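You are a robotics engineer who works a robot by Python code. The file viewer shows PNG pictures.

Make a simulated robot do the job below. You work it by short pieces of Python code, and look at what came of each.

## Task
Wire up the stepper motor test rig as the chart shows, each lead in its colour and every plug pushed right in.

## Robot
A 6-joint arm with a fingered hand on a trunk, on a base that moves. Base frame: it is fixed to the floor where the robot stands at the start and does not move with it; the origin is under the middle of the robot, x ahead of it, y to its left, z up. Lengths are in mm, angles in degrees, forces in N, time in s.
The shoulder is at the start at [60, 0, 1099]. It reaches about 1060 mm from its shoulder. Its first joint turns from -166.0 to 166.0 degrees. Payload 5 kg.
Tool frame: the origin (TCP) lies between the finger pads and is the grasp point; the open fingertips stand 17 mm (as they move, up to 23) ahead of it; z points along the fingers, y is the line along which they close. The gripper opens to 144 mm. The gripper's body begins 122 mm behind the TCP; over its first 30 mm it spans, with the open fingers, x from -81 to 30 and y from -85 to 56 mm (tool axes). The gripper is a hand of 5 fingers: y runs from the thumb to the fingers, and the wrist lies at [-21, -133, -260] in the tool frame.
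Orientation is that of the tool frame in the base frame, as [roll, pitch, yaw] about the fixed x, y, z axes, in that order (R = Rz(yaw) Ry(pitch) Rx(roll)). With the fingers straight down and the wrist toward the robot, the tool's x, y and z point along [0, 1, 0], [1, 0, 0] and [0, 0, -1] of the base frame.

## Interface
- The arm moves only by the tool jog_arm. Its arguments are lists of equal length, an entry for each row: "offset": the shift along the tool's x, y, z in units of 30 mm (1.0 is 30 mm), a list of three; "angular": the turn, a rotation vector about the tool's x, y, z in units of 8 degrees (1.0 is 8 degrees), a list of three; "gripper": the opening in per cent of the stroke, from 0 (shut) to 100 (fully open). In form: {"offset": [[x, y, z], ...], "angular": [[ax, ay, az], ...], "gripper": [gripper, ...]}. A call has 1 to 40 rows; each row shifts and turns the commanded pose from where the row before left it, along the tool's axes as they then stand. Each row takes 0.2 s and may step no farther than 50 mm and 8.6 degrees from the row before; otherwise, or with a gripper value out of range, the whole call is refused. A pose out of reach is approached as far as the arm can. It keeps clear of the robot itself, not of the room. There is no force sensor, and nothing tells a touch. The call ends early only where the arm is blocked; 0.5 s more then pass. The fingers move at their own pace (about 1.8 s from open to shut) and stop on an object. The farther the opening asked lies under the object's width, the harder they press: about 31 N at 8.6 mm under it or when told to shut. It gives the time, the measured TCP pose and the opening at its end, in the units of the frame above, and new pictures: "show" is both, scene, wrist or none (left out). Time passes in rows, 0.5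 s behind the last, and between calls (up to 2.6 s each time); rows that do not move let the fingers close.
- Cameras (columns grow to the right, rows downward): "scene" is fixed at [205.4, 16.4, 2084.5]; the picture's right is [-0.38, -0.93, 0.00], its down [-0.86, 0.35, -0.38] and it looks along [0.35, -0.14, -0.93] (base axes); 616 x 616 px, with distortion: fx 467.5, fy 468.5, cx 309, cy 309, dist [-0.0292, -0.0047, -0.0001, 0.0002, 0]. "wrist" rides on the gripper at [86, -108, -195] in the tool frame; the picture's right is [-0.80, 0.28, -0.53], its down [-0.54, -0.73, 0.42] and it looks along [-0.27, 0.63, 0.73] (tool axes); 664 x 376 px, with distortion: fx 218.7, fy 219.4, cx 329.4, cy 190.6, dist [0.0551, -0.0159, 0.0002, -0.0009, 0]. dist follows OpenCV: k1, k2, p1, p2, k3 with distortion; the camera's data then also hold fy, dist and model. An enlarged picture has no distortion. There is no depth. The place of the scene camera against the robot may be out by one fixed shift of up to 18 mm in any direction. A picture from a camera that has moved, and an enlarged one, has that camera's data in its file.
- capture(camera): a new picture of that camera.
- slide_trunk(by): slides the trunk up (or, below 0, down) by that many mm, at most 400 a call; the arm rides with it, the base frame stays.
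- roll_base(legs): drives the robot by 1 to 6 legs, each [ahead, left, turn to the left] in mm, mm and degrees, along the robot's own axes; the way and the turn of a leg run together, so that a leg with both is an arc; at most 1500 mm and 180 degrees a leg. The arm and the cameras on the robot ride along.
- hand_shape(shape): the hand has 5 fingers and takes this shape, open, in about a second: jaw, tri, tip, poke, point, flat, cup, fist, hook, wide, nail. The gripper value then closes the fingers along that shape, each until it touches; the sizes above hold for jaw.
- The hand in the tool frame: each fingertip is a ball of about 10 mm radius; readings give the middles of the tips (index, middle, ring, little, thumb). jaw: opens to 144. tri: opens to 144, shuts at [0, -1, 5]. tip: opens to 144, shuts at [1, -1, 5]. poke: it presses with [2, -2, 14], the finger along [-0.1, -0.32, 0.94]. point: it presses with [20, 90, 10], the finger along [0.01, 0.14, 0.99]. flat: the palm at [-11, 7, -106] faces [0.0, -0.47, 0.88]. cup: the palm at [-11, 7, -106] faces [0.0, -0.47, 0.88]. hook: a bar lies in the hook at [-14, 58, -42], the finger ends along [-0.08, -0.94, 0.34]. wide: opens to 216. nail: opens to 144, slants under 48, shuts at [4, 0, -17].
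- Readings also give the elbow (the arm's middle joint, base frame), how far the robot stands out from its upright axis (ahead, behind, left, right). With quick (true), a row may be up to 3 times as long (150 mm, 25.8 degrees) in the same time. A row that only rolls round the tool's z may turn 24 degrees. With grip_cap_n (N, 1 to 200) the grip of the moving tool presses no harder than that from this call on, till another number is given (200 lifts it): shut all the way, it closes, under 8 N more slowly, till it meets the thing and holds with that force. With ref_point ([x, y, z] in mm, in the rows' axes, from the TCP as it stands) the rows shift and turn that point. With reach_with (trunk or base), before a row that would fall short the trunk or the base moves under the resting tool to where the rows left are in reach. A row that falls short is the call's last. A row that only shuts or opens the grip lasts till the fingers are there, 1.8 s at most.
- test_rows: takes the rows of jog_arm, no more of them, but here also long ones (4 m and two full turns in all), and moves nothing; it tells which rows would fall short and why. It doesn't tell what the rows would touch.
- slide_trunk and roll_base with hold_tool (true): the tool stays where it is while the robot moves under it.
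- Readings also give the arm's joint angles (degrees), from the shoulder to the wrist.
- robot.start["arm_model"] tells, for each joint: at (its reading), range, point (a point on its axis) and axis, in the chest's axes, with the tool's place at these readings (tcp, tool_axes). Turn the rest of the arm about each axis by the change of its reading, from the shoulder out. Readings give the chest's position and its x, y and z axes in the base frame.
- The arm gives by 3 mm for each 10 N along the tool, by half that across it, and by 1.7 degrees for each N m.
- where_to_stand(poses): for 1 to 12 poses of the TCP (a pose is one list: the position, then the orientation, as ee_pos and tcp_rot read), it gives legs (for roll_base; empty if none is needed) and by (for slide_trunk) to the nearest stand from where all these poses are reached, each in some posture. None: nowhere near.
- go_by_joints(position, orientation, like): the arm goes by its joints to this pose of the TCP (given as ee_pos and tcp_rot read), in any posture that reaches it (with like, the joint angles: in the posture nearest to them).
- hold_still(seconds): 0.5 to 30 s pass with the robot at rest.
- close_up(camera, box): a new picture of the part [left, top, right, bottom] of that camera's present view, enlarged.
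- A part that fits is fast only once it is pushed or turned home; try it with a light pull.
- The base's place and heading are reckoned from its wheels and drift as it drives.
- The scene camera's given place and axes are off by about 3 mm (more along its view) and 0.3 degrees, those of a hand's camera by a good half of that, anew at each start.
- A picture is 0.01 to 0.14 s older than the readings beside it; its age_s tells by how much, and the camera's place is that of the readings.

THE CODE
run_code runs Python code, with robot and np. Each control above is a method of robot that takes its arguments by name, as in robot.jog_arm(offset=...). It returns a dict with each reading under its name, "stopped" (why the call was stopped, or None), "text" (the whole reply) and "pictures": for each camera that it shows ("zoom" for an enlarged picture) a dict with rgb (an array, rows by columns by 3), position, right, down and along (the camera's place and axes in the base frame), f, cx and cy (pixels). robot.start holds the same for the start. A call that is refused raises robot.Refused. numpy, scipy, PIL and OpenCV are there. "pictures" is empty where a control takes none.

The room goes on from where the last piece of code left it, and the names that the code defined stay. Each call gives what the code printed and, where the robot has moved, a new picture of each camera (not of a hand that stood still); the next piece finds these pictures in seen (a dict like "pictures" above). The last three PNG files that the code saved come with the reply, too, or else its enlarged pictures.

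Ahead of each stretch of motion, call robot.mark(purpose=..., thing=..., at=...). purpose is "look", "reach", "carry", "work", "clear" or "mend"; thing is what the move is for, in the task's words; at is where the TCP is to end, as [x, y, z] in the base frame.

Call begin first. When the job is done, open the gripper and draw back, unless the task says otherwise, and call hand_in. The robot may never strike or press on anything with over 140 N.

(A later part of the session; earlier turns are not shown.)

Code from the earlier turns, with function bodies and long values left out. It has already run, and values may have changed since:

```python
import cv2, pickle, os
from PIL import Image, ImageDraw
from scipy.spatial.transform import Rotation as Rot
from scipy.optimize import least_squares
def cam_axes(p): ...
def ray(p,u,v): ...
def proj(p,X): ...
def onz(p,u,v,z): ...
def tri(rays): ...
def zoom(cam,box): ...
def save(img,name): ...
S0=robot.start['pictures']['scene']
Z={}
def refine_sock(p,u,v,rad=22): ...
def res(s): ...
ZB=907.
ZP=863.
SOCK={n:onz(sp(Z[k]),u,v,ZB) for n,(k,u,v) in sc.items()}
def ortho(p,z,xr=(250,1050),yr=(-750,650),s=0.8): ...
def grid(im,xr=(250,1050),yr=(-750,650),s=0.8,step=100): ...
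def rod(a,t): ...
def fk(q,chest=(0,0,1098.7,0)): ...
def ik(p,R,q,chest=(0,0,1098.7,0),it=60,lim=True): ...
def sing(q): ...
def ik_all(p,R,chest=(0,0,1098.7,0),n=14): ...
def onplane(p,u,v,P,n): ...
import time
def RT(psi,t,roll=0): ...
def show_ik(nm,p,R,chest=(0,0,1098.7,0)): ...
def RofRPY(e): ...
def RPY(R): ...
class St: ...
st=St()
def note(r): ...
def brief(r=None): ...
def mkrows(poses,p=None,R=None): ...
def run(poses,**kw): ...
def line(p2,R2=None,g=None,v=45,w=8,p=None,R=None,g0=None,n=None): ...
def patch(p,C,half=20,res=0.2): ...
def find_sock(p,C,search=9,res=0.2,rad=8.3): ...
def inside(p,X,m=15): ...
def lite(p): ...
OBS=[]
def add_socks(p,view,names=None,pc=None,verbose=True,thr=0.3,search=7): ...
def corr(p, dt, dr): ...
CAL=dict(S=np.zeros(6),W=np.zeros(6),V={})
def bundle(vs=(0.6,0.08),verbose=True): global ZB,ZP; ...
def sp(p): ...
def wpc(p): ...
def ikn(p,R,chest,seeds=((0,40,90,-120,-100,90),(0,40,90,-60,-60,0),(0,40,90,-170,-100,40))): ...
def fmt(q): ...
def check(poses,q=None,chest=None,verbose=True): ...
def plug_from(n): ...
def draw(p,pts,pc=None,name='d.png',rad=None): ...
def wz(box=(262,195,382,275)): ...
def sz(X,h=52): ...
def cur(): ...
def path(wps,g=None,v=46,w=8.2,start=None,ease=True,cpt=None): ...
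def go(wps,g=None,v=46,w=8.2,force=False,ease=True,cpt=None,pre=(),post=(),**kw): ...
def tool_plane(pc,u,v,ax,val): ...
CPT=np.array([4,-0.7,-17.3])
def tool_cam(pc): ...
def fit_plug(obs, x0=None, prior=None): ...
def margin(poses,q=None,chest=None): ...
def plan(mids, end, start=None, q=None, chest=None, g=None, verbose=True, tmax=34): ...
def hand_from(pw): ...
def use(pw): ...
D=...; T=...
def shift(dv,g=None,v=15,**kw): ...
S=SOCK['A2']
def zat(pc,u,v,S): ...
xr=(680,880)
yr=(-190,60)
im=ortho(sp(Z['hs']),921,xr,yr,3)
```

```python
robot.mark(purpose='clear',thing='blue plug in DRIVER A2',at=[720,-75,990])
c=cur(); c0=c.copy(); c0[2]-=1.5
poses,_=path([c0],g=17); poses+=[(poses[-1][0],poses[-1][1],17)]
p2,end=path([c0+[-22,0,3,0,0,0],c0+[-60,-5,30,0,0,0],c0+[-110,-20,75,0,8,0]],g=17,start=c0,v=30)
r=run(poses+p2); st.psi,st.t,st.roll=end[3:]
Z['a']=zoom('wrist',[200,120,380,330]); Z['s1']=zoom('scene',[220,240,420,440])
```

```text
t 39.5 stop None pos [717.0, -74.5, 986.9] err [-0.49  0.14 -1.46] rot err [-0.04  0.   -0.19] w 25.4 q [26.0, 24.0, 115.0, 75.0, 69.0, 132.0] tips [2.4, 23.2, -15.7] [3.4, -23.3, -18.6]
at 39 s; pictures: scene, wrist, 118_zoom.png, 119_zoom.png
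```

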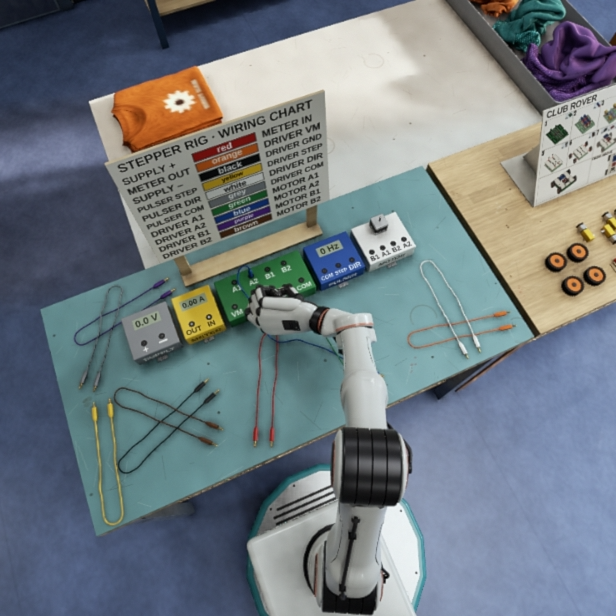

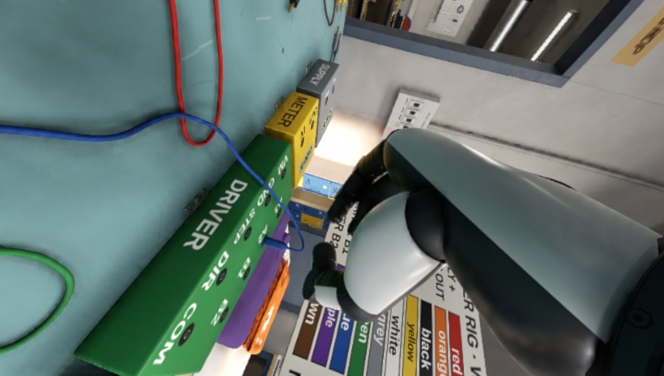

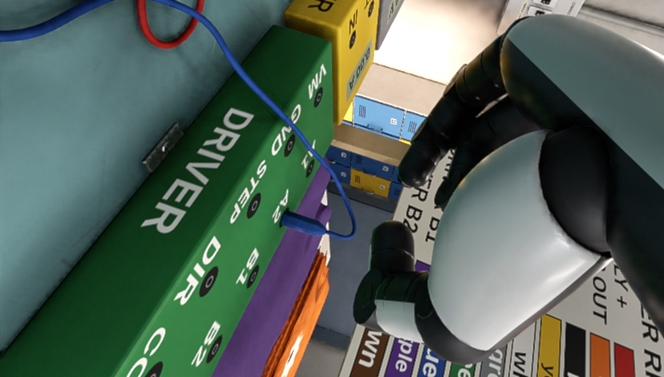

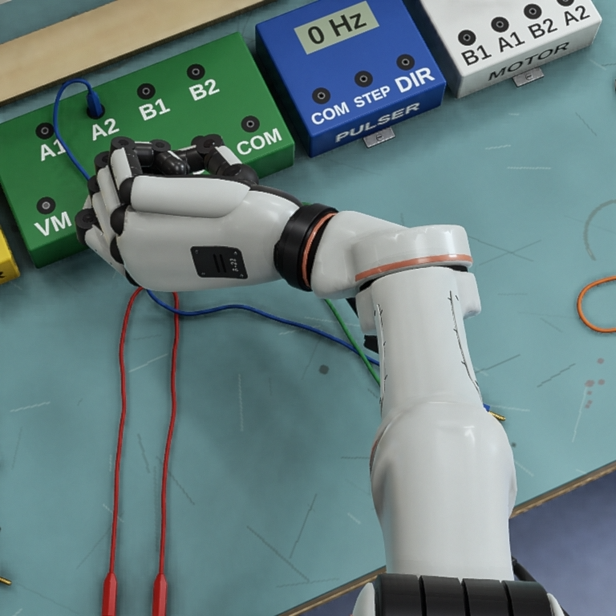

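```python
Z['a']=zoom('wrist',[235,210,315,270])
Z['ws']=zoom('wrist',[150,150,320,360])
add_socks(Z['ws'],'w5',names=['A1','B1','B2','VM','GND','STEP','DIR','COM'],pc=wpc(Z['ws']),thr=0.55)
Z['s1']=zoom('scene',[310,320,414,424])
bundle(vs=(0.7,0.12))
```

```text
w5 A1 [-7. -7.] 0.12; w5 B1 [-7.  -3.8] 0.16; w5 B2 [-7.  -2.4] 0.18; w5 VM [-7. -7.] 0.36; w5 GND [-7. -6.] 0.48; w5 STEP [-7.  -4.4] 0.56; w5 DIR [-7. -3.] 0.63; w5 COM [-7.  -1.6] 0.72; 
S 6 rms px 0.14; S 9 rms px 0.05; S 7 rms px 0.03; w1 10 rms px 0.05; w1 8 rms px 0.06; w2 9 rms px 0.09; w2 7 rms px 0.39; S 2 rms px 0.27; S 4 rms px 0.33; S 4 rms px 0.95; S 4 rms px 0.00; S 4 rms px 0.54; w1 4 rms px 0.61; w2 6 rms px 0.31; w2 3 rms px 0.84; w3 2 rms px 0.43; w3 4 rms px 0.38; w4 7 rms px 0.10; w4 2 rms px 0.24; w4 3 rms px 0.08; w5 3 rms px 0.04; 
S [-2.51 -8.37 -1.07  0.12  0.09  0.07] [3.23 4.32 1.73 0.19 0.15 0.09] 
W [ 0.1  -0.53  3.44  0.01  0.05 -0.11] [0.77 0.74 0.73 0.08 0.08 0.08] 
ZB,ZP [899.72 854.6 ] [0.98 1.12] cost 13.492049602319902
w1 [-0.04  0.08 -0.25  0.01 -0.05  0.04]
w2 [-0.02 -0.12  0.35 -0.06 -0.06 -0.08]
w3 [-0.09 -0.13  0.28  0.01  0.04 -0.02]
w4 [-0.89  0.16 -0.27  0.01 -0.03  0.05]
w5 [ 1.23 -0.08  0.31  0.03  0.15 -0.04]
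at 39 s; pictures: 121_zoom.png, 122_zoom.png, 123_zoom.png
```

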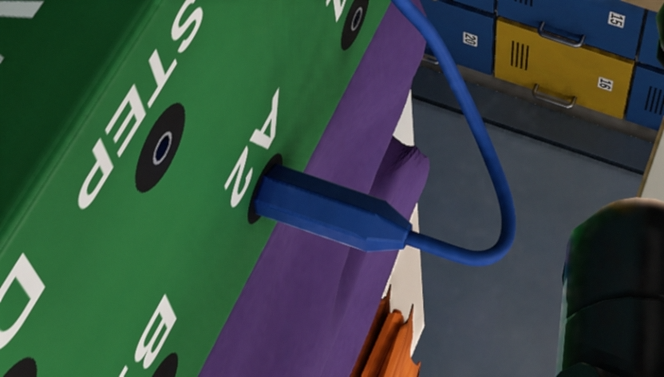

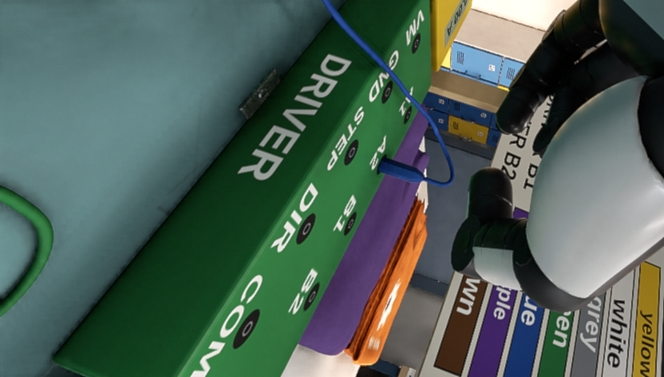

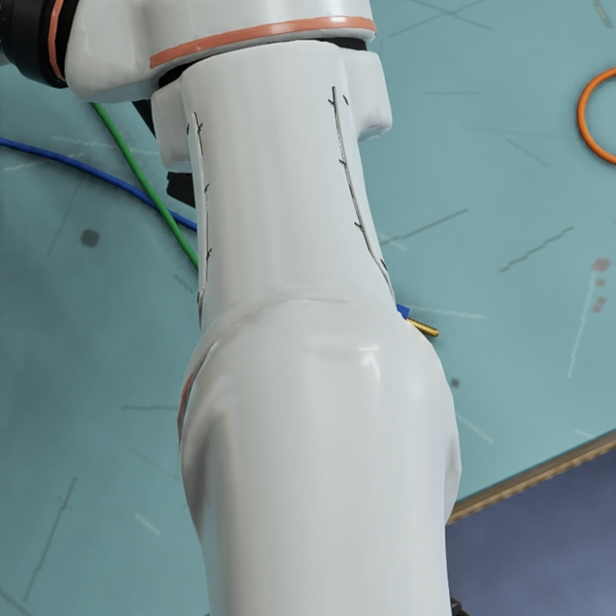

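```python
OBS=[o for o in OBS if o[1]!='w5']
pc=corr(wpc(Z['ws']),CAL['V']['w5'][:3]*1.8,CAL['V']['w5'][3:])
add_socks(Z['ws'],'w5',names=['A1','B1','B2','VM','GND','STEP','DIR','COM'],pc=pc,thr=0.55,search=10)
bundle(vs=(1.0,0.15))
print(Z['ws']['position'],Z['ws']['age_s'],seen['wrist']['position'],hand_from(Z['ws'])[0],st.p,st.last['ee_pos'])
print(np.linalg.norm(SOCK['VM']-SOCK['COM'])/4,np.linalg.norm(SOCK['MB1']-SOCK['MA2'])/3,np.linalg.norm(SOCK['PCOM']-SOCK['PDIR'])/2,SOCK['A2'])
A,B=[onz(sp(Z['s1']),*q,ZP) for q in ((439,334),(407,320))]; print(A,np.degrees(np.arctan2(*(A-B)[1::-1])))
```

```text
w5 A1 [0.75 1.27] 0.42; w5 B1 [1.51 1.13] 0.56; w5 B2 [1.7  0.86] 0.6; w5 VM [0.45 1.21] 0.51; w5 GND [0.72 1.29] 0.6; w5 STEP [0.81 1.  ] 0.71; w5 DIR [1.   0.84] 0.78; w5 COM [1.22 0.59] 0.85; 
S 6 rms px 0.12; S 9 rms px 0.05; S 7 rms px 0.03; w1 10 rms px 0.04; w1 8 rms px 0.06; w2 9 rms px 0.08; w2 7 rms px 0.38; S 2 rms px 0.28; S 4 rms px 0.33; S 4 rms px 0.95; S 4 rms px 0.00; S 4 rms px 0.53; w1 4 rms px 0.61; w2 6 rms px 0.31; w2 3 rms px 0.82; w3 2 rms px 0.42; w3 4 rms px 0.38; w4 7 rms px 0.10; w4 2 rms px 0.24; w4 3 rms px 0.08; w5 6 rms px 0.04; 
S [-2.99 -8.51 -1.05  0.1   0.11  0.07] [3.45 4.35 2.15 0.19 0.16 0.1 ] 
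W [ 0.15 -0.55  3.34 -0.01  0.04 -0.09] [0.87 0.82 0.87 0.09 0.08 0.08] 
ZB,ZP [899.55 854.5 ] [1.2  1.33] cost 12.046901520721203
w1 [-0.07  0.13 -0.32  0.01 -0.05  0.02]
w2 [ 0.01 -0.17  0.45 -0.06 -0.07 -0.1 ]
w3 [-0.17 -0.27  0.52  0.02  0.06 -0.03]
w4 [-1.07  0.07 -0.3   0.04 -0.02  0.04]
w5 [ 1.52  0.05  0.51 -0.01  0.13 -0.  ]
[ 504.8 -184.1  994.5] 0.134 [ 504.8 -184.1  994.5] [717.72 -76.06 985.68] [717.49 -74.64 988.36] [717.0, -74.5, 986.9]
50.01854991287041 35.02487911020386 43.432103531818704 [818.89 -55.94 899.55]
[ 421.11 -290.18  854.5 ] -136.94435588669313
at 39 s; pictures: none, as the robot has not moved
```

```python
ZT=849.5
HANDPTS=np.array([[4,0,-5],[10,65,-45],[5,-55,-30],[-70,45,-60],[-82,0,-140],[34,-40,-110],[100,-108,-195],[-21,-133,-260]])
def jpath(q0,q1,chest=None,n=8):
    for f in np.linspace(0,1,n+1):
        t,R,P,A=fk(q0+(q1-q0)*f,chest or st.chest); H=t+HANDPTS@R.T
        print('%.2f'%f,'tcp',t.round(),'minz %.0f maxx %.0f'%(H[:,2].min(),H[:,0].max()),'cam',H[6].round())
A=np.array([421.1,-290.2,ZP]); ps=223.; d=np.array([np.cos(np.radians(ps)),np.sin(np.radians(ps)),0]); G=A-36*d
R=RT(ps,32); p=np.r_[G[:2],ZT+110]-R@CPT
q1=ikn(p,R,st.chest); print(q1); jpath(st.q,q1)
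```

```text
[  23.98   43.03   78.15 -139.92 -133.36   84.59]
0.00 tcp [718. -75. 988.] minz 984 maxx 712 cam [ 499. -182.  984.]
0.12 tcp [ 696. -162.  901.] minz 871 maxx 690 cam [ 524. -296. 1012.]
0.25 tcp [ 729. -269.  914.] minz 873 maxx 725 cam [ 596. -348. 1103.]
0.38 tcp [ 804. -296.  990.] minz 933 maxx 802 cam [ 667. -296. 1192.]
0.50 tcp [ 856. -214. 1053.] minz 1022 maxx 863 cam [ 679. -187. 1219.]
0.62 tcp [ 826.  -91. 1044.] minz 1040 maxx 859 cam [ 622. -112. 1178.]
0.75 tcp [706. -31. 973.] minz 978 maxx 782 cam [ 541. -133. 1122.]
0.88 tcp [ 551. -100.  913.] minz 919 maxx 660 cam [ 498. -233. 1112.]
1.00 tcp [ 443. -269.  943.] minz 949 maxx 647 cam [ 530. -335. 1161.]
at 39 s; pictures: none, as the robot has not moved
```

```python
def q_of(wp,q,chest=None):
    R=RT(*wp[3:]); q,e=ik(np.array(wp[:3],float)-R@CPT,R,q,chest or st.chest,lim=False); return q if e<0.2 else None
def jstats(q0,q1,chest=None):
    T_=[];H=[]
    for f in np.linspace(0,1,21):
        t,R,P,A=fk(q0+(q1-q0)*f,chest or st.chest); T_.append(t);H.append(t+HANDPTS@R.T)
    T_=np.array(T_);H=np.array(H); u=T_[-1]-T_[0]; s=np.clip((T_-T_[0])@u/(u@u+1e-9),0,1)
    return dict(dev=np.linalg.norm(T_-T_[0]-s[:,None]*u,axis=1).max().round(),sink=(min(T_[0,2],T_[-1,2])-T_[:,2].min()).round(),minz=H[:,:,2].min().round(),maxx=H[:,:,0].max().round(),len=np.linalg.norm(np.diff(T_,axis=0),axis=1).sum().round())
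for w0 in ([640,-110,1040,-195,-50],[640,-110,1040,-210,-35],[640,-110,1040,-225,-20],[640,-110,1040,-210,-60]):
    q0=q_of(w0,st.q)
    for w1 in ([600,-160,1040,170,-30],[560,-190,1030,190,-10],[600,-160,1040,150,-40],[600,-160,1040,150,-10]):
        q1=q_of(w1,[25,30,110,-80,-60,20]); print(w0[3:],w1[3:],q0[3:].round(),q1[3:].round(),{k:int(v) for k,v in jstats(q0,q1).items()})
```

```text
[-195, -50] [170, -30] [ 68.  54. 166.] [-106.  -74.   50.] {'dev': 208, 'sink': 24, 'minz': 966, 'maxx': 762, 'len': 603}
[-195, -50] [190, -10] [ 68.  54. 166.] [-113. -109.   72.] {'dev': 302, 'sink': 7, 'minz': 975, 'maxx': 820, 'len': 929}
[-195, -50] [150, -40] [ 68.  54. 166.] [-96. -46.  35.] {'dev': 115, 'sink': 32, 'minz': 958, 'maxx': 697, 'len': 350}
[-195, -50] [150, -10] [ 68.  54. 166.] [-117.  -74.   87.] {'dev': 239, 'sink': 21, 'minz': 970, 'maxx': 790, 'len': 717}
[-210, -35] [170, -30] [ 54.  42. 207.] [-106.  -74.   50.] {'dev': 245, 'sink': 4, 'minz': 1009, 'maxx': 772, 'len': 654}
[-210, -35] [190, -10] [ 54.  42. 207.] [-113. -109.   72.] {'dev': 333, 'sink': 0, 'minz': 1018, 'maxx': 829, 'len': 969}
[-210, -35] [150, -40] [ 54.  42. 207.] [-96. -46.  35.] {'dev': 152, 'sink': 7, 'minz': 998, 'maxx': 710, 'len': 409}
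[-210, -35] [150, -10] [ 54.  42. 207.] [-117.  -74.   87.] {'dev': 273, 'sink': 1, 'minz': 1013, 'maxx': 798, 'len': 762}
[-225, -20] [170, -30] [ 35.  43. 245.] [-106.  -74.   50.] {'dev': 272, 'sink': 1, 'minz': 1026, 'maxx': 783, 'len': 714}
[-225, -20] [190, -10] [ 35.  43. 245.] [-113. -109.   72.] {'dev': 354, 'sink': 0, 'minz': 1018, 'maxx': 842, 'len': 1007}
[-225, -20] [150, -40] [ 35.  43. 245.] [-96. -46.  35.] {'dev': 186, 'sink': 4, 'minz': 1017, 'maxx': 721, 'len': 491}
[-225, -20] [150, -10] [ 35.  43. 245.] [-117.  -74.   87.] {'dev': 300, 'sink': 0, 'minz': 1027, 'maxx': 808, 'len': 813}
[-210, -60] [170, -30] [111.  39. 140.] [-106.  -74.   50.] {'dev': 190, 'sink': 18, 'minz': 962, 'maxx': 758, 'len': 561}
[-210, -60] [190, -10] [111.  39. 140.] [-113. -109.   72.] {'dev': 290, 'sink': 3, 'minz': 970, 'maxx': 810, 'len': 925}
[-210, -60] [150, -40] [111.  39. 140.] [-96. -46.  35.] {'dev': 82, 'sink': 23, 'minz': 955, 'maxx': 696, 'len': 274}
[-210, -60] [150, -10] [111.  39. 140.] [-117.  -74.   87.] {'dev': 217, 'sink': 14, 'minz': 966, 'maxx': 787, 'len': 675}
at 39 s; pictures: none, as the robot has not moved
```

```python
def q7(q): return [float(q[0]),float(q[1]),0.,float(q[2]),float(q[3]),float(q[4]),float(q[5])]
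def byjoints(wp,seed):
    wp=list(wp)+[0]*(6-len(wp)); R=RT(*wp[3:]); p=np.array(wp[:3],float)-R@CPT; q1=q_of(wp,seed); print('joint move',st.q,'->',q1.round(),jstats(st.q,q1))
    r=robot.go_by_joints(position=p.tolist(),orientation=RPY(R).tolist(),like=q7(q1)); note(r); st.p,st.R=p,R; st.psi,st.t,st.roll=wp[3:]; brief(r); return r
robot.mark(purpose='reach',thing='blue lead, second plug',at=[447,-266,848])
r=go([[630,-120,1060,-210,-56]],g=14)
r=byjoints([590,-160,1060,150,-40],[25,30,110,-80,-60,20])
wps=plan([[500,-230,1000]],[G[0],G[1],ZT+50,ps,32,0])
r=go(wps)
Z['hw']=wz((270,185,400,285)); Z['hs']=sz(G)
```

```text
t 40.8 stop None pos [643.7, -126.5, 1053.5] err [-1.01  1.18 -0.14] rot err [ 0.19 -0.23  0.01] w 18.3 q [23.0, -2.0, 132.0, 96.0, 37.0, 157.0] tips [3.7, 20.9, -15.9] [2.2, -21.2, -18.1]
joint move [ 22.6  -1.5 132.1  95.9  37.3 157.4] -> [ 31.  -1. 124. -99. -48.  39.] {'dev': np.float64(112.0), 'sink': np.float64(14.0), 'minz': np.float64(989.0), 'maxx': np.float64(691.0), 'len': np.float64(332.0)}
t 47.0 stop None pos [602.2, -167.1, 1050.6] err [-0.43 -0.61  1.28] rot err [-0.12 -0.05 -0.06] w 18.3 q [31.0, -1.0, 123.0, -99.0, -47.0, 39.0] tips [3.7, 20.9, -15.9] [2.3, -21.8, -18.0]
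margin 18.3 rows 14 (1, 1) q end [  24.   48.   79. -146. -124.   80.]
t 50.8 stop None pos [441.5, -266.8, 881.2] err [-1.23  2.27 -1.51] rot err [ 0.01 -0.13 -0.05] w 18.3 q [24.0, 48.0, 79.0, -146.0, -124.0, 80.0] tips [3.7, 20.9, -15.9] [3.2, -20.3, -17.8]
at 51 s; pictures: scene, wrist, 127_zoom.png, 128_zoom.png
```

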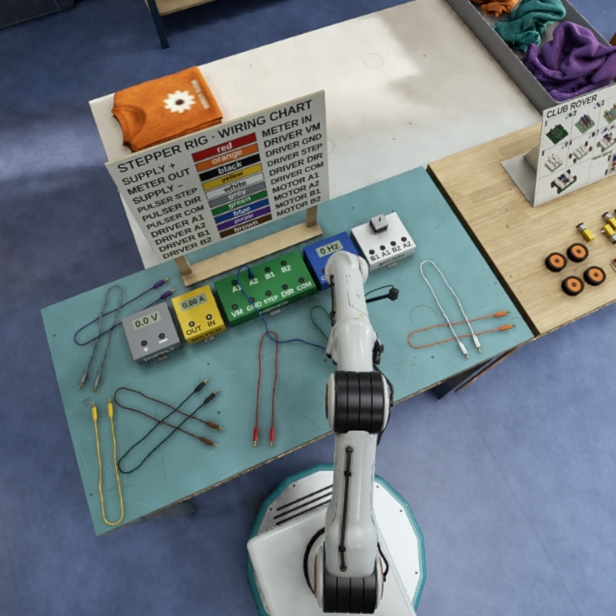

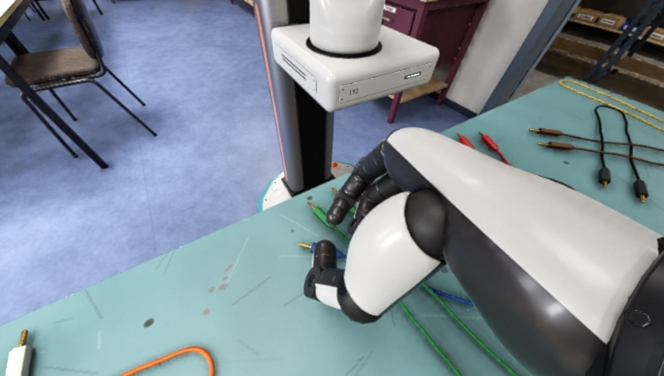

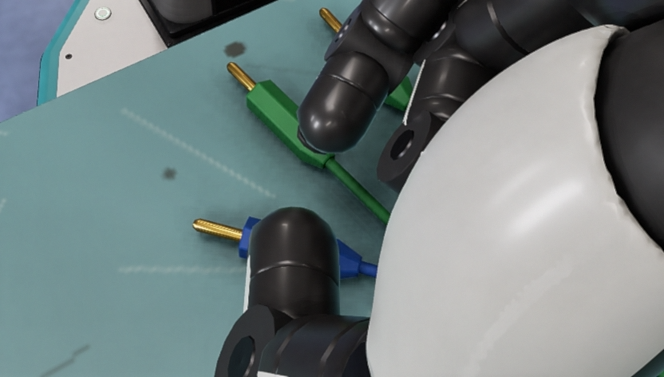

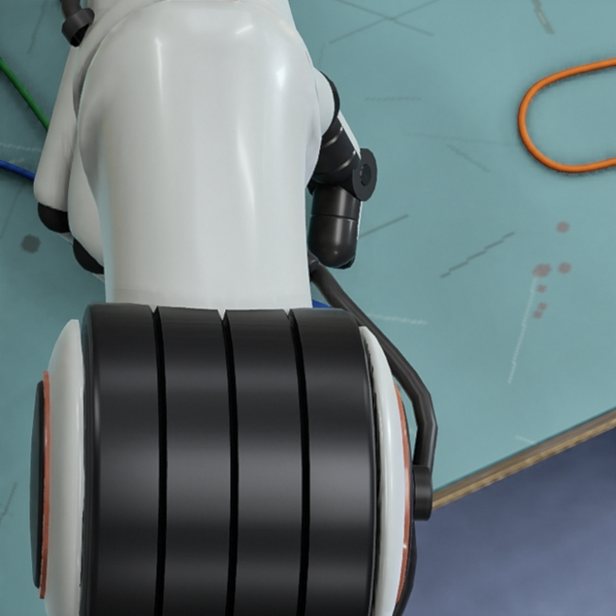

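```python
def lying(pc,tip,rear,z=None):
    A,C=[onz(pc,*q,z or ZP) for q in (tip,rear)]; d=(A-C); L=np.linalg.norm(d); d/=L
    print('tip',A,'psi %.1f'%(np.degrees(np.arctan2(d[1],d[0]))%360),'len %.1f'%L); return A,d,np.degrees(np.arctan2(d[1],d[0]))%360
pw=wpc(Z['hw']); print(hand_from(Z['hw'])[0]-st.p)
A,d,ps=lying(pw,(193,224),(359,266))
A2,d2,_=lying(pw,(230,63),(326,162))
G=A-36*d; yy=np.cross(d,[0,0,1])
for s in (16,30,42,52): X=A2-s*d2-G; print(s,'lateral %.1f axial %.1f'%(X@yy,X@d))
```

```text
[-0.21  0.52 -1.12]
tip [ 420.56 -290.27  854.5 ] psi 225.4 len 52.0
tip [ 370.86 -252.4   854.5 ] psi 189.9 len 51.8
16 lateral 52.7 axial 30.9
30 lateral 44.6 axial 19.5
42 lateral 37.6 axial 9.8
52 lateral 31.8 axial 1.6
at 51 s; pictures: none, as the robot has not moved
```

```python
ZG=862.5
G=A-37*d
r=go([[G[0],G[1],ZG+18,ps+2,33,-5],[G[0],G[1],ZG,ps+2,33,-6]],v=12,post=[0],grip_cap_n=30)
Z['hw']=wz((280,185,400,285))
```

```text
t 53.9 stop None pos [441.7, -264.7, 846.9] err [1.06 2.05 0.92] rot err [ 0.08 -0.22 -0.08] w 1.9 q [23.0, 55.0, 75.0, -145.0, -128.0, 78.0] tips [4.9, 9.2, -16.7] [3.9, -13.3, -18.0]
at 54 s; pictures: scene, wrist, 131_zoom.png
```

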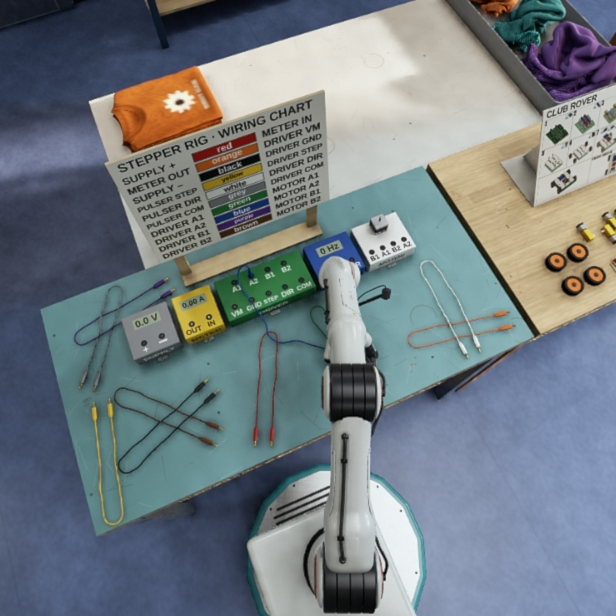

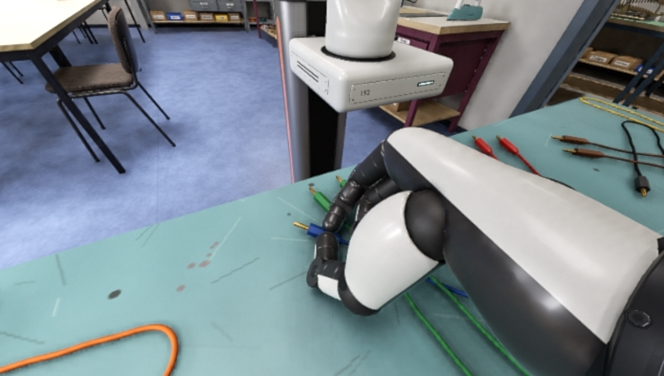

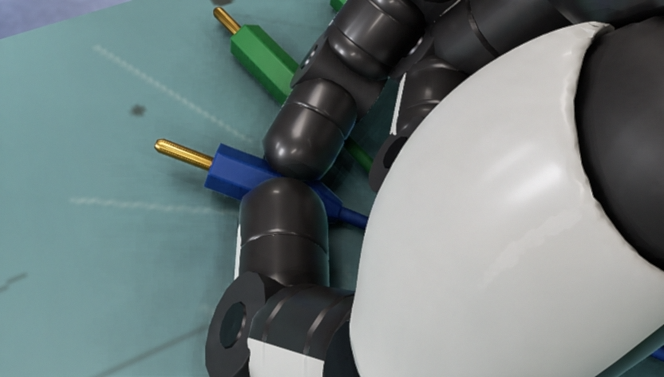

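```python
def segdist(a,b,c,d):
    s=np.linspace(0,1,25)[:,None]; X=c+(d-c)*s; u=b-a; k=np.clip((X-a)@u/(u@u),0,1); return np.linalg.norm(X-a-k[:,None]*u,axis=1).min()
def vis(q,pt=(35,0,1),chest=None):
    t,R,P,A=fk(q,chest or st.chest); X=t+R@np.array(pt,float); C=S0['position']
    el=P[2]; caps=[(P[1],el,60),(el-50*A[2],el+50*A[2],68),(el,P[4],48),(P[4],P[5],48),(P[5],t+R@np.array([-15,15,-105.]),42),(t+R@np.array([12,45,-95.]),t+R@np.array([10,58,-42.]),13),(t+R@np.array([10,-40,-110.]),t+R@np.array([5,-52,-55.]),20),(t+R@np.array([-12,45,-45.]),t+R@np.array([-12,10,-45.]),12)]
    return min(segdist(C,X,a,b)-r for a,b,r in caps)
print('now',vis(st.q))
for w in ([520,-370,895,225,30,0],[550,-400,900,220,25,0],[580,-430,910,210,15,0],[600,-440,930,200,0,0],[640,-460,970,185,-20,0]):
    q=q_of(w,st.q); print(w,None if q is None else (q.round(),round(vis(q))))
```

```text
now -39.0783149788856
[520, -370, 895, 225, 30, 0] (array([  29.,   70.,   38., -126., -157.,   93.]), 39)
[550, -400, 900, 220, 25, 0] None
[580, -430, 910, 210, 15, 0] None
[600, -440, 930, 200, 0, 0] None
[640, -460, 970, 185, -20, 0] None
at 54 s; pictures: none, as the robot has not moved
```

```python
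S=SOCK['MA2']; print(S)
for w in ([490,-345,895,210,25,0],[500,-350,900,200,20,0],[500,-360,900,195,10,0],[520,-370,915,190,0,0],[540,-380,920,185,-10,0]):
    q=q_of(w,st.q); print(w,None if q is None else (q.round(),round(vis(q))))
w=[505,-355,902,198,15,0]; q=q_of(w,st.q)
endw=[S[0]-6,S[1]+4,ZB+36+45,150,-72.5]
wps=plan([[600,-420,945],[700,-480,990]],endw,start=w,q=q); print(wps)
```

```text
[ 761.76 -510.53  899.55]
[490, -345, 895, 210, 25, 0] (array([  34.,   62.,   51., -126., -143.,   91.]), -9)
[500, -350, 900, 200, 20, 0] (array([  37.,   63.,   47., -117., -143.,   96.]), -38)
[500, -360, 900, 195, 10, 0] (array([  41.,   58.,   54., -120., -131.,   83.]), -26)
[520, -370, 915, 190, 0, 0] (array([  45.,   55.,   56., -116., -124.,   77.]), 6)
[540, -380, 920, 185, -10, 0] (array([  48.,   53.,   60., -113., -115.,   67.]), 17)
margin 13.3 rows 14 (1, 1) q end [ 50.  54.  70. -66. -66.  -3.]
[[600, -420, 945, np.float64(178.99473333672213), np.float64(-19.645017354933614), np.float64(0.0)], [700, -480, 990, np.float64(159.66125981182546), np.float64(-54.8883284680265), np.float64(0.0)], [np.float64(755.7572871130693), np.float64(-506.5279886435473), np.float64(980.55459775745), np.float64(150.0), np.float64(-72.5), np.float64(0.0)]]
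at 54 s; pictures: none, as the robot has not moved
```

```python
robot.mark(purpose='carry',thing='blue lead, second plug, to MOTOR A2',at=[762,-510,917])
c=cur(); up=c.copy(); up[2]+=14
p1,_=path([up],v=8,ease=False)
p2,end=path([[470,-305,892,215,24,-3],[540,-385,915,185,-10,0]],start=up,v=35)
print(check(p1+p2)[0])
r=run(p1+p2); st.psi,st.t,st.roll=end[3:]
PINBOX=[275,197,365,252]
Z['pin']=zoom('wrist',PINBOX); Z['hs']=sz(cur()[:3])
```

```text
rows 11 ok True maxerr 0.0 min [  23.   54.   54. -145. -135.   67.] max [  48.   57.   75. -113. -115.   83.] end [  48.   54.   58. -113. -115.   67.] sing 53 maxstep 7
True
t 56.6 stop None pos [547.5, -383.3, 899.2] err [0.64 0.4  0.54] rot err [ 0.29  0.02 -0.25] w 0.3 q [48.0, 53.0, 59.0, -113.0, -115.0, 68.0] tips [5.0, 9.8, -15.4] [3.3, -11.8, -18.4]
at 57 s; pictures: scene, wrist, 134_zoom.png, 135_zoom.png
```

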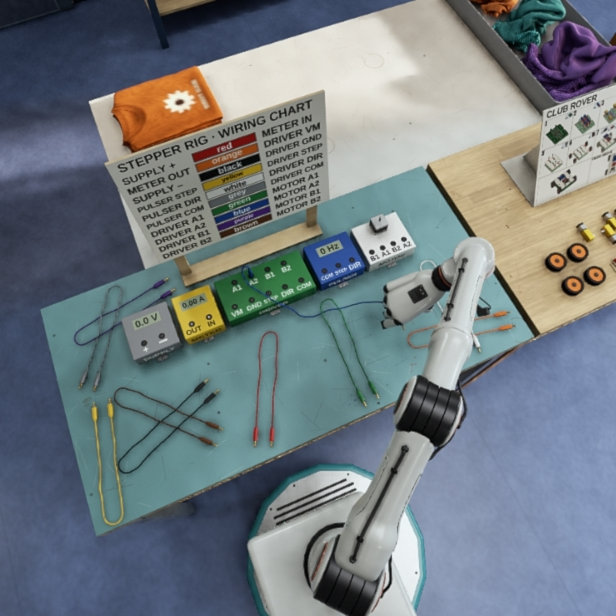

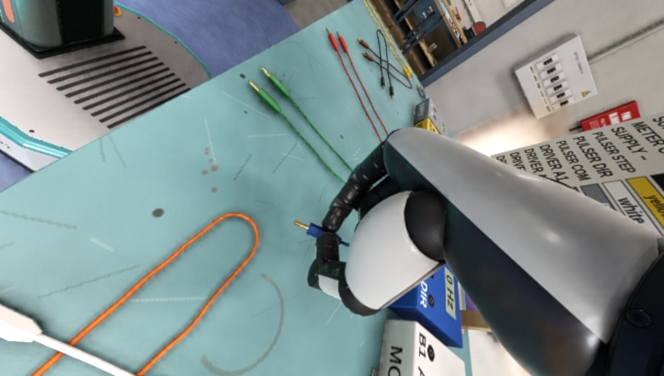

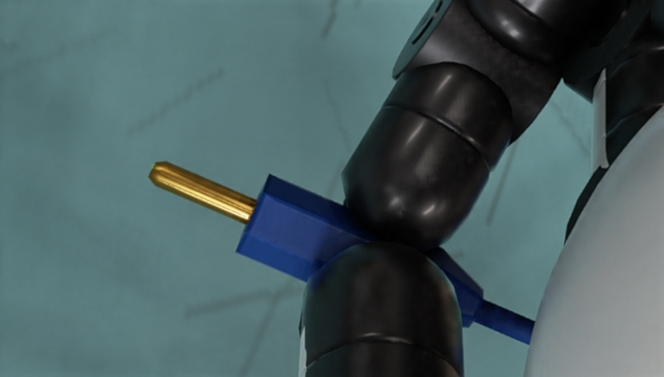

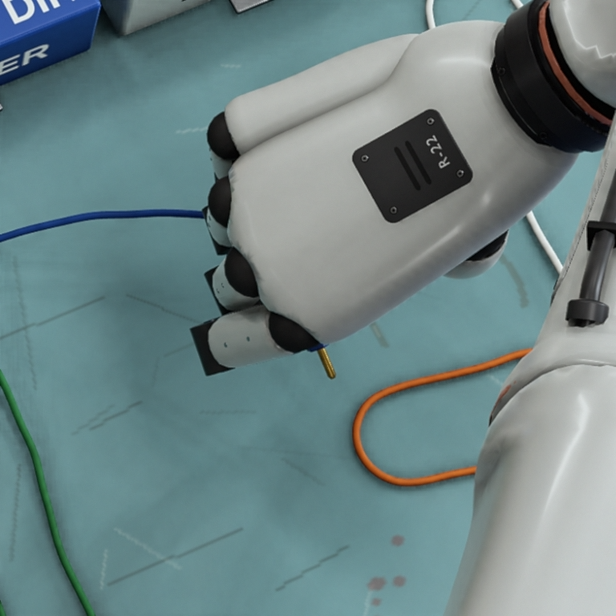

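```python
def grip2(zw,zs,w_tip,w_base,w_rear,s_tip,s_base=None):
    use(zw); cw=tool_cam(wpc(zw)); obs=[(cw,0,*w_tip,1),(cw,16,*w_base,2.5),(cw,52,*w_rear,3)]
    if zs is not None:
        cs=tool_cam(sp(zs)); obs+=[(cs,0,*s_tip,2.5)]
        if s_base: obs+=[(cs,16,*s_base,2.5)]
    def prior(x,d):
        k=(x[:3]-CPT)@d; ap=x[:3]-k*d; return np.array([(ap[1]+0.9)/0.5])
    T,D=fit_plug(obs,prior=prior); rr=T-16*D-cw['position']; print('face angle %.1f'%np.degrees(np.arcsin(-D@rr/np.linalg.norm(rr))))
    return T,D
T,D=grip2(Z['pin'],Z['hs'],(150,171),(252,213),(474,309),(334,378),(321,348))
print(hand_from(Z['pin'])[0]-st.p)
Z['a']=zoom('wrist',[290,210,330,245])
```

```text
tip [38.28 -1.31 -0.61] a 15.0 b -0.9 sd [0.29 0.59 1.1  2.2  1.11] cost 0.5 grip at s=37.4 axis pt [  2.12  -0.75 -10.31]
face angle 3.4
[ 0.87 -0.34 -0.8 ]
at 57 s; pictures: 137_zoom.png
```

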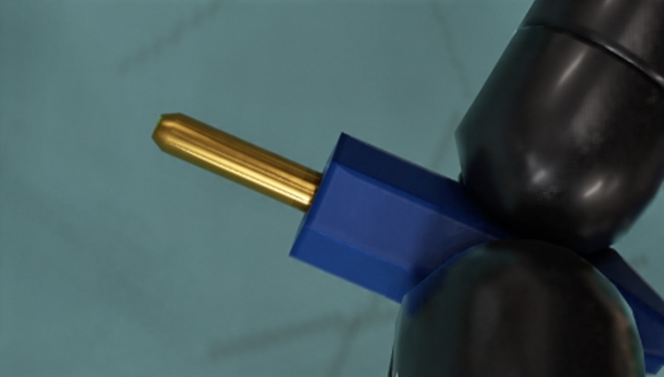

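```python
print(os.getcwd(),sorted(f for f in os.listdir('.') if f.endswith('png'))[-12:])
ims=[]
for f,(u,v) in {'082_zoom.png':(215,185),'096_zoom.png':(255,222),'098_zoom.png':(298,240),'102_zoom.png':(302,243)}.items():
    a=np.array(Image.open(f).convert('RGB'))[v-60:v+60,u-60:u+60].astype(float)
    a=255*(a/255)**0.55
    ims.append(cv2.resize(a.astype(np.uint8),None,fx=3,fy=3,interpolation=cv2.INTER_CUBIC))
save(np.vstack([np.hstack(ims[:2]),np.hstack(ims[2:])]),'d1.png')
```

```text
/workdir/runs/start0 ['d1.png', 'd2.png', 'o.png']
Traceback (most recent call last):
  File "code64", line 5, in <module>
    a=np.array(Image.open(f).convert('RGB'))[v-60:v+60,u-60:u+60].astype(float)
               ~~~~~~~~~~^^^
FileNotFoundError: [Errno 2] No such file or directory: '082_zoom.png'
at 57 s; pictures: none, as the robot has not moved
```

```python
def upright(T,D,psi,tip):
    a=np.degrees(np.arctan2(D[2],D[0])); b=np.degrees(np.arcsin(D[1])); R=RT(psi,a-90,b)
    return np.r_[np.array(tip,float)+R@(CPT-T),psi,a-90,b]
e=upright(T,D,150,S+[0,0,30]); print(e,RT(*e[3:])@D)
wps=plan([[640,-440,965],[725,-492,990]],e)
r=go(wps)
Z['pin']=zoom('wrist',PINBOX); Z['ws']=zoom('wrist',[200,120,350,290]); Z['s1']=zoom('scene',[230,200,430,400])
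```

```text
[ 755.52 -506.87  967.    150.    -74.98   -0.86] [-0.  0. -1.]
margin 19.8 rows 11 (1, 1) q end [ 50.  56.  71. -61. -68.  -8.]
t 59.5 stop None pos [772.6, -514.7, 963.3] err [ 1.36  0.43 -3.09] rot err [-0.04  0.09 -0.2 ] w 0.0 q [50.0, 55.0, 72.0, -61.0, -67.0, -9.0] tips [5.0, 9.8, -15.4] [3.3, -11.8, -18.4]
at 59 s; pictures: scene, wrist, 139_zoom.png, 140_zoom.png, 141_zoom.png
```

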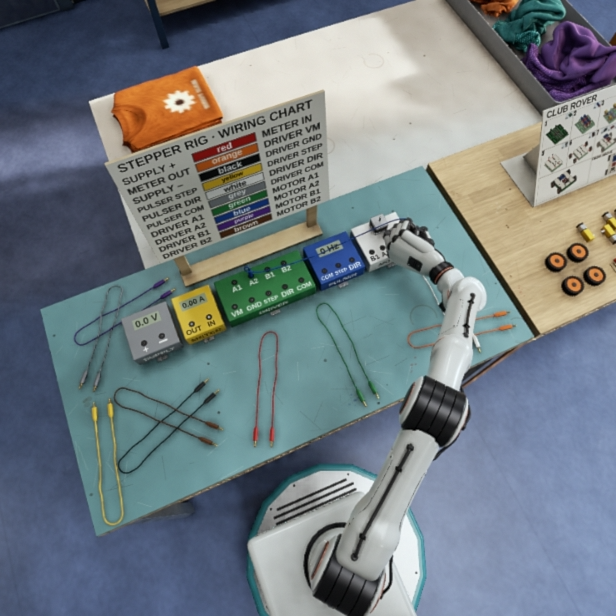

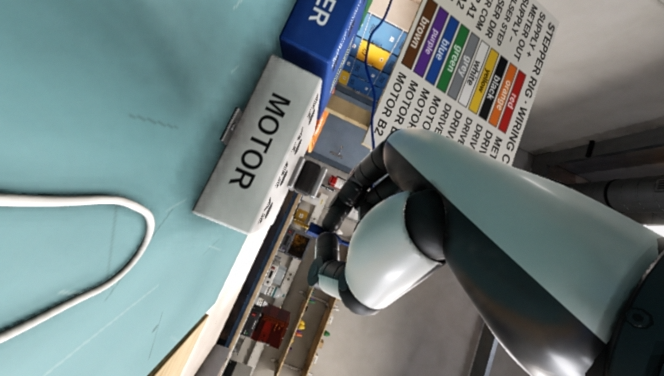

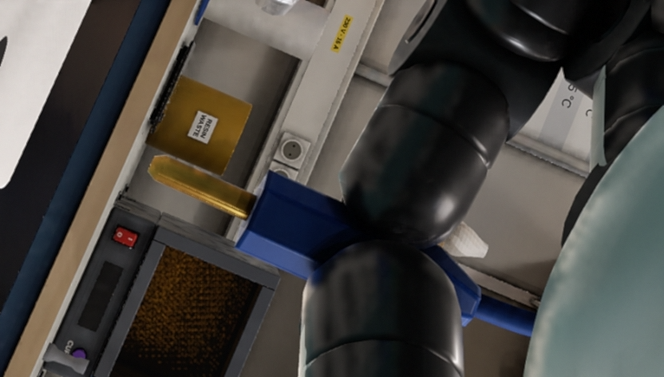

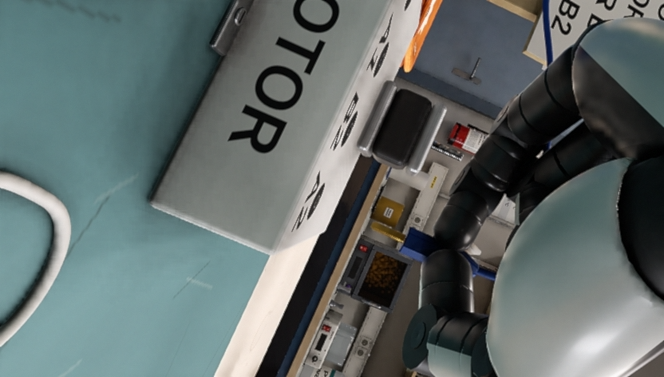

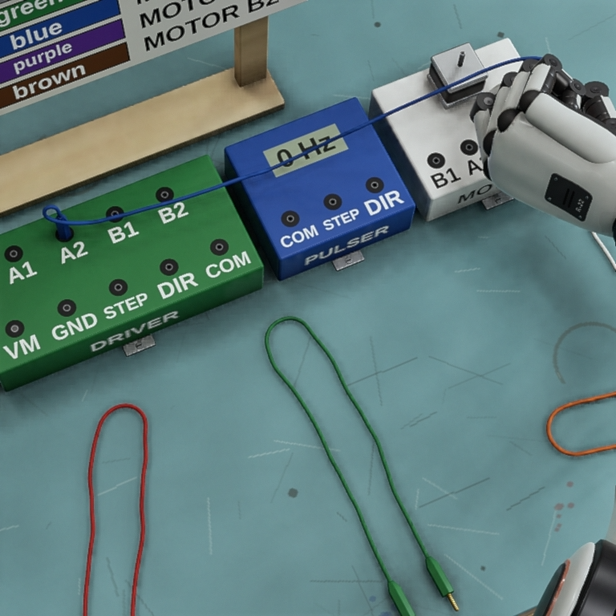

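```python
from scipy.ndimage import map_coordinates, gaussian_filter
Z['s_pul']=Z['s_mot']
def corner(k,uv): return onz(sp(Z[k]),*uv,ZB)[:2]
BOX={'sup':('s_sup',[(8,258),(270,158),(355,395),(82,503)]),
'met':('s_sup',[(305,143),(520,60),(622,290),(390,378)]),
'drv':('s_drv',[(10,266),(505,72),(614,287),(103,495)]),
'pul':('s_mot',[(-18,270),(212,185),(325,393),(64,497)]),
'mot':('s_mot',[(243,175),(501,72),(625,272),(350,385)])}
BOXP={b:np.array([corner(k,uv) for uv in c]) for b,(k,c) in BOX.items()}
for b in BOXP: print(b,BOXP[b].round().tolist())
def inpoly(P,X,m):
    ok=np.ones(len(X),bool); c=P.mean(0)
    for i in range(4):
        a,b=P[i],P[(i+1)%4]; n=np.array([b[1]-a[1],a[0]-b[0]]); n/=np.linalg.norm(n)
        if (c-a)@n<0: n=-n
        ok&=(X-a)@n>m
    return ok
def lum(im): return np.log(im.astype(np.float32)@np.array([.3,.45,.25],np.float32)+20)
def rays_px(p,U,V):
    return np.c_[(U-p['cx'])/p['f'],(V-p['cy'])/p['f'],np.ones(len(U))]@cam_axes(p)
def wcorr(pc,x):
    q=dict(pc); q['position']=pc['position']+x[:3]; Rr=Rot.from_rotvec(np.radians(x[3:6])).as_matrix()
    for k in ('right','down','along'): q[k]=Rr@pc[k]
    return q
def register(z,boxes,x0=None,sig=(1.5,0.12),maxd=420,show=None):
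    pc=wpc(z); h,w=z['rgb'].shape[:2]; x=np.zeros(6) if x0 is None else np.array(x0,float); xp=x.copy()
    L0=lum(z['rgb']); VV,UU=np.mgrid[0:h,0:w]; 
    REF={b:(sp(Z[BOX[b][0]]),gaussian_filter(lum(Z[BOX[b][0]]['rgb']),0.6)) for b in boxes}
    def plane(x,U,V):
        q=wcorr(pc,x); d=rays_px(q,U,V); k=(ZB-q['position'][2])/np.minimum(d[:,2],-1e-3); return q['position']+d*k[:,None],k
    def render(x,b,U,V):
        X,k=plane(x,U,V); uv=proj(REF[b][0],X); return map_coordinates(REF[b][1],[uv[:,1],uv[:,0]],order=1,mode='nearest')
    info=[]
    for blur in (5,2.5,1.2):
        X,k=plane(x,UU.ravel().astype(float),VV.ravel().astype(float)); items=[]
        for b in boxes:
            m=(inpoly(BOXP[b],X[:,:2],2.5)&(k<maxd)&(k>0))
            if b=='mot': m&=X[:,0]<790
            if b in('sup','met','pul'): m&=X[:,0]<785
            if m.sum()<150: continue
            m=m.reshape(h,w); ii,jj=np.nonzero(m); sl=(slice(ii.min(),ii.max()+1),slice(jj.min(),jj.max()+1)); mm=m[sl]
            wt=gaussian_filter(mm.astype(float),blur)+1e-6
            def sm(vals,mm=mm,wt=wt):
                a=np.zeros(mm.shape);a[mm]=vals; return (gaussian_filter(a,blur)/wt)[mm]
            items.append((b,jj.astype(float),ii.astype(float),sm,sm(L0[m])))
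        if not items: print('no box top in view'); return x,None
        def f(x,rep=False):
            out=[]
            for b,U,V,sm,obs in items:
                ref=sm((render(x,b,U-.25,V-.25)+render(x,b,U+.25,V+.25))/2); A=np.c_[ref,np.ones(len(ref)),(U-U.mean())/300,(V-V.mean())/300]
                wv=np.ones(len(ref))
                for it in range(2):
                    co=np.linalg.lstsq(A*wv[:,None],obs*wv,rcond=None)[0]; e=obs-A@co; wv=1/np.sqrt(1+(e/0.1)**2)
                out.append((e*wv)[::3]/0.08/ (blur*2)); 
                if rep: info.append('%s ncc %.2f'%(b,np.corrcoef(ref,obs)[0,1]))
            return np.concatenate(out+[(x[:3]-xp[:3])/sig[0],(x[3:]-xp[3:])/sig[1]])
        s=least_squares(lambda y:f(y-10),x+10,diff_step=1e-3*np.array([4,4,2,1,1,1]),max_nfev=12); x=s.x-10
    f(x,True); sd=np.sqrt(np.diag(np.linalg.inv(s.jac.T@s.jac)))
    print('reg',x,'sd',sd[:3],info)
    return x,wcorr(pc,x)
t0=time.time(); x,pcr=register(Z['ws'],['mot']); print(time.time()-t0)
Z['ws2']=zoom('wrist',[230,30,380,260]); x2,_=register(Z['ws2'],['mot','pul'])
Z['ws3']=zoom('wrist',[235,135,315,235]); x3,pc3=register(Z['ws3'],['mot'])
draw(Z['ws3'],[SOCK[n] for n in ['MA2','MB2','MA1','MB1']],pc3,'d1.png')
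```

```text
sup [[832.0, 317.0], [834.0, 190.0], [706.0, 186.0], [703.0, 314.0]]
met [[836.0, 173.0], [838.0, 66.0], [708.0, 58.0], [708.0, 169.0]]
drv [[838.0, 49.0], [846.0, -208.0], [719.0, -213.0], [710.0, 45.0]]
pul [[850.0, -240.0], [851.0, -365.0], [724.0, -368.0], [720.0, -229.0]]
mot [[850.0, -382.0], [856.0, -528.0], [728.0, -533.0], [723.0, -381.0]]
reg [ 0.28 -0.53  0.15  0.16  0.05 -0.04] sd [0.43 0.41 0.11] ['mot ncc 0.97']
0.47766900062561035
reg [-0.19 -0.61  0.19  0.18  0.03 -0.01] sd [0.47 0.41 0.14] ['mot ncc 0.93', 'pul ncc 0.96']
reg [ 0.17 -0.53  0.47  0.14  0.16 -0.03] sd [0.25 0.36 0.05] ['mot ncc 0.97']
at 59 s; pictures: d1.png
```

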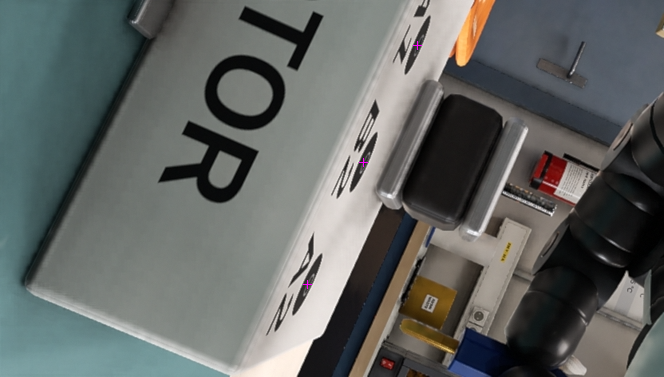

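```python
def regrip(T,D,z,tip,rear=None):
    use(z); c=tool_cam(wpc(z)); o=c['position']
    T2=o+ray(c,*tip)[1]*np.linalg.norm(T-o)
    if rear is None: return T2,D
    Rr=o+ray(c,*rear)[1]*np.linalg.norm(T-52*D-o); D2=(T2-Rr)/np.linalg.norm(T2-Rr)
    print('T',T2,'a %.1f b %.1f'%(np.degrees(np.arctan2(D2[2],D2[0])),np.degrees(np.arcsin(D2[1]))))
    return T2,D2
def pin_world(z,x,T,D):
    p,R=hand_from(z); c=wpc(z)['position']; Rr=Rot.from_rotvec(np.radians(x[3:6])).as_matrix()
    return c+x[:3]+Rr@(p+R@T-c),Rr@R@D
T,D=regrip(T,D,Z['pin'],(150,166),(474,305))
for xx in (x,x2,x3): P,Dw=pin_world(Z['pin'],xx,T,D); print(P-S,Dw)
P,Dw=pin_world(Z['pin'],(x+x2+x3)/3,T,D)
def feed(P,S,depth=6.5,**kw):
    dv=S-P; c=cur(); m=c.copy(); m[:3]+=dv+[0,0,9]; m2=c.copy(); m2[:3]+=dv+[0,0,2]; e=c.copy(); e[:3]+=dv+[0,0,-depth]
    p1,_=path([m],v=12,ease=False); p2,_=path([m2],start=m,v=4,ease=False); p3,_=path([e],start=m2,v=3,ease=False)
    st.zseat=c[2]+dv[2]-16
    return run(p1+p2+p3,**kw)
robot.mark(purpose='work',thing='push the blue plug into MOTOR A2',at=[777,-519,917])
r=feed(P,S)
Z['pin0']=Z['pin']; Z['pin']=zoom('wrist',PINBOX); print(hand_from(Z['pin'])[0]-st.p)
```

```text
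T [38.63 -0.76 -0.83] a 14.9 b -0.8
[ 1.28 -0.28 26.54] [-0.  0. -1.]
[ 0.82 -0.28 26.66] [-0.    0.01 -1.  ]
[ 1.17 -0.26 26.45] [-0.  0. -1.]
t 61.4 stop None pos [770.1, -515.8, 933.5] err [-0.05 -0.94  0.16] rot err [-0.13  0.15 -0.09] w 1.0 q [50.0, 58.0, 71.0, -59.0, -68.0, -11.0] tips [5.0, 9.8, -15.4] [5.2, -13.2, -18.4]
[ 0.26 -1.62 -0.75]
at 61 s; pictures: scene, wrist, 146_zoom.png
```

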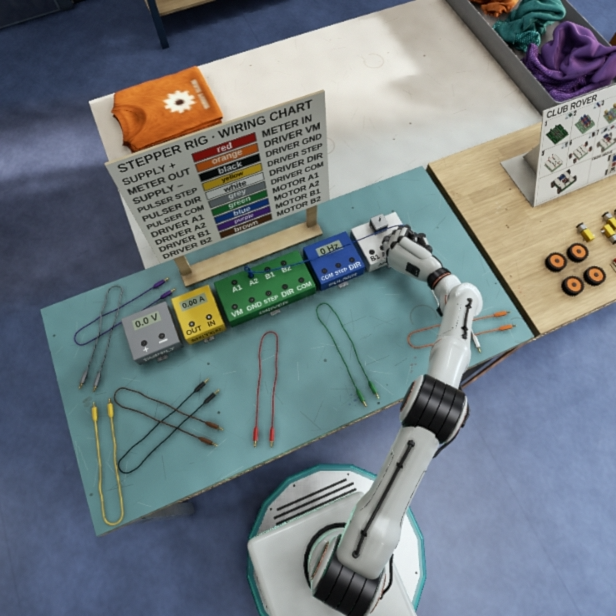

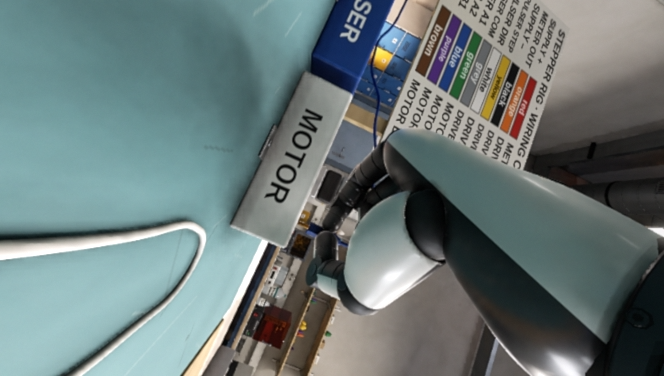

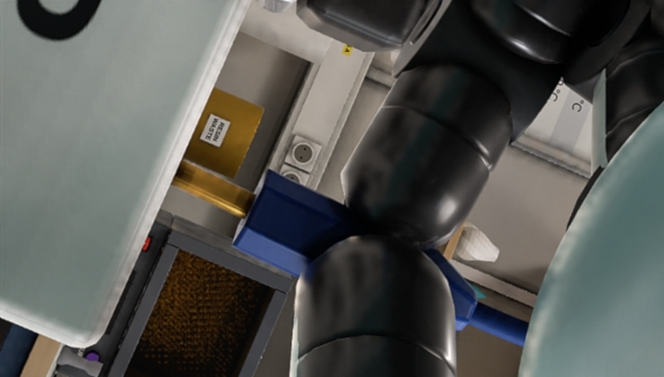

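```python
def rear_z(z,uv,S,x=None):
    pc=wpc(z) if x is None else wcorr(wpc(z),x); return zat(pc,*uv,S)
print('rear',rear_z(Z['pin'],(468,309),S))
c=cur(); m=c.copy(); m[:3]+=[-0.2,0.8,-4]; e=c.copy(); e[:3]+=[-0.2,0.8,-23.5]
r=go([m,e],v=3.5,ease=False)
Z['pin']=zoom('wrist',PINBOX); print(hand_from(Z['pin'])[0]-st.p, wpc(Z['pin'])['position'])
```

```text
rear [-0.07 -1.7  47.32]
t 63.3 stop None pos [769.5, -514.5, 918.4] err [-0.45 -0.44  8.56] rot err [-0.22 -0.27 -0.11] w 0.2 q [50.0, 60.0, 70.0, -58.0, -68.0, -12.0] tips [4.5, 11.1, -14.6] [3.3, -11.9, -17.7]
[ 1.13 -2.06  9.37] [ 538.31 -502.53  884.18]
at 63 s; pictures: scene, wrist, 149_zoom.png
```

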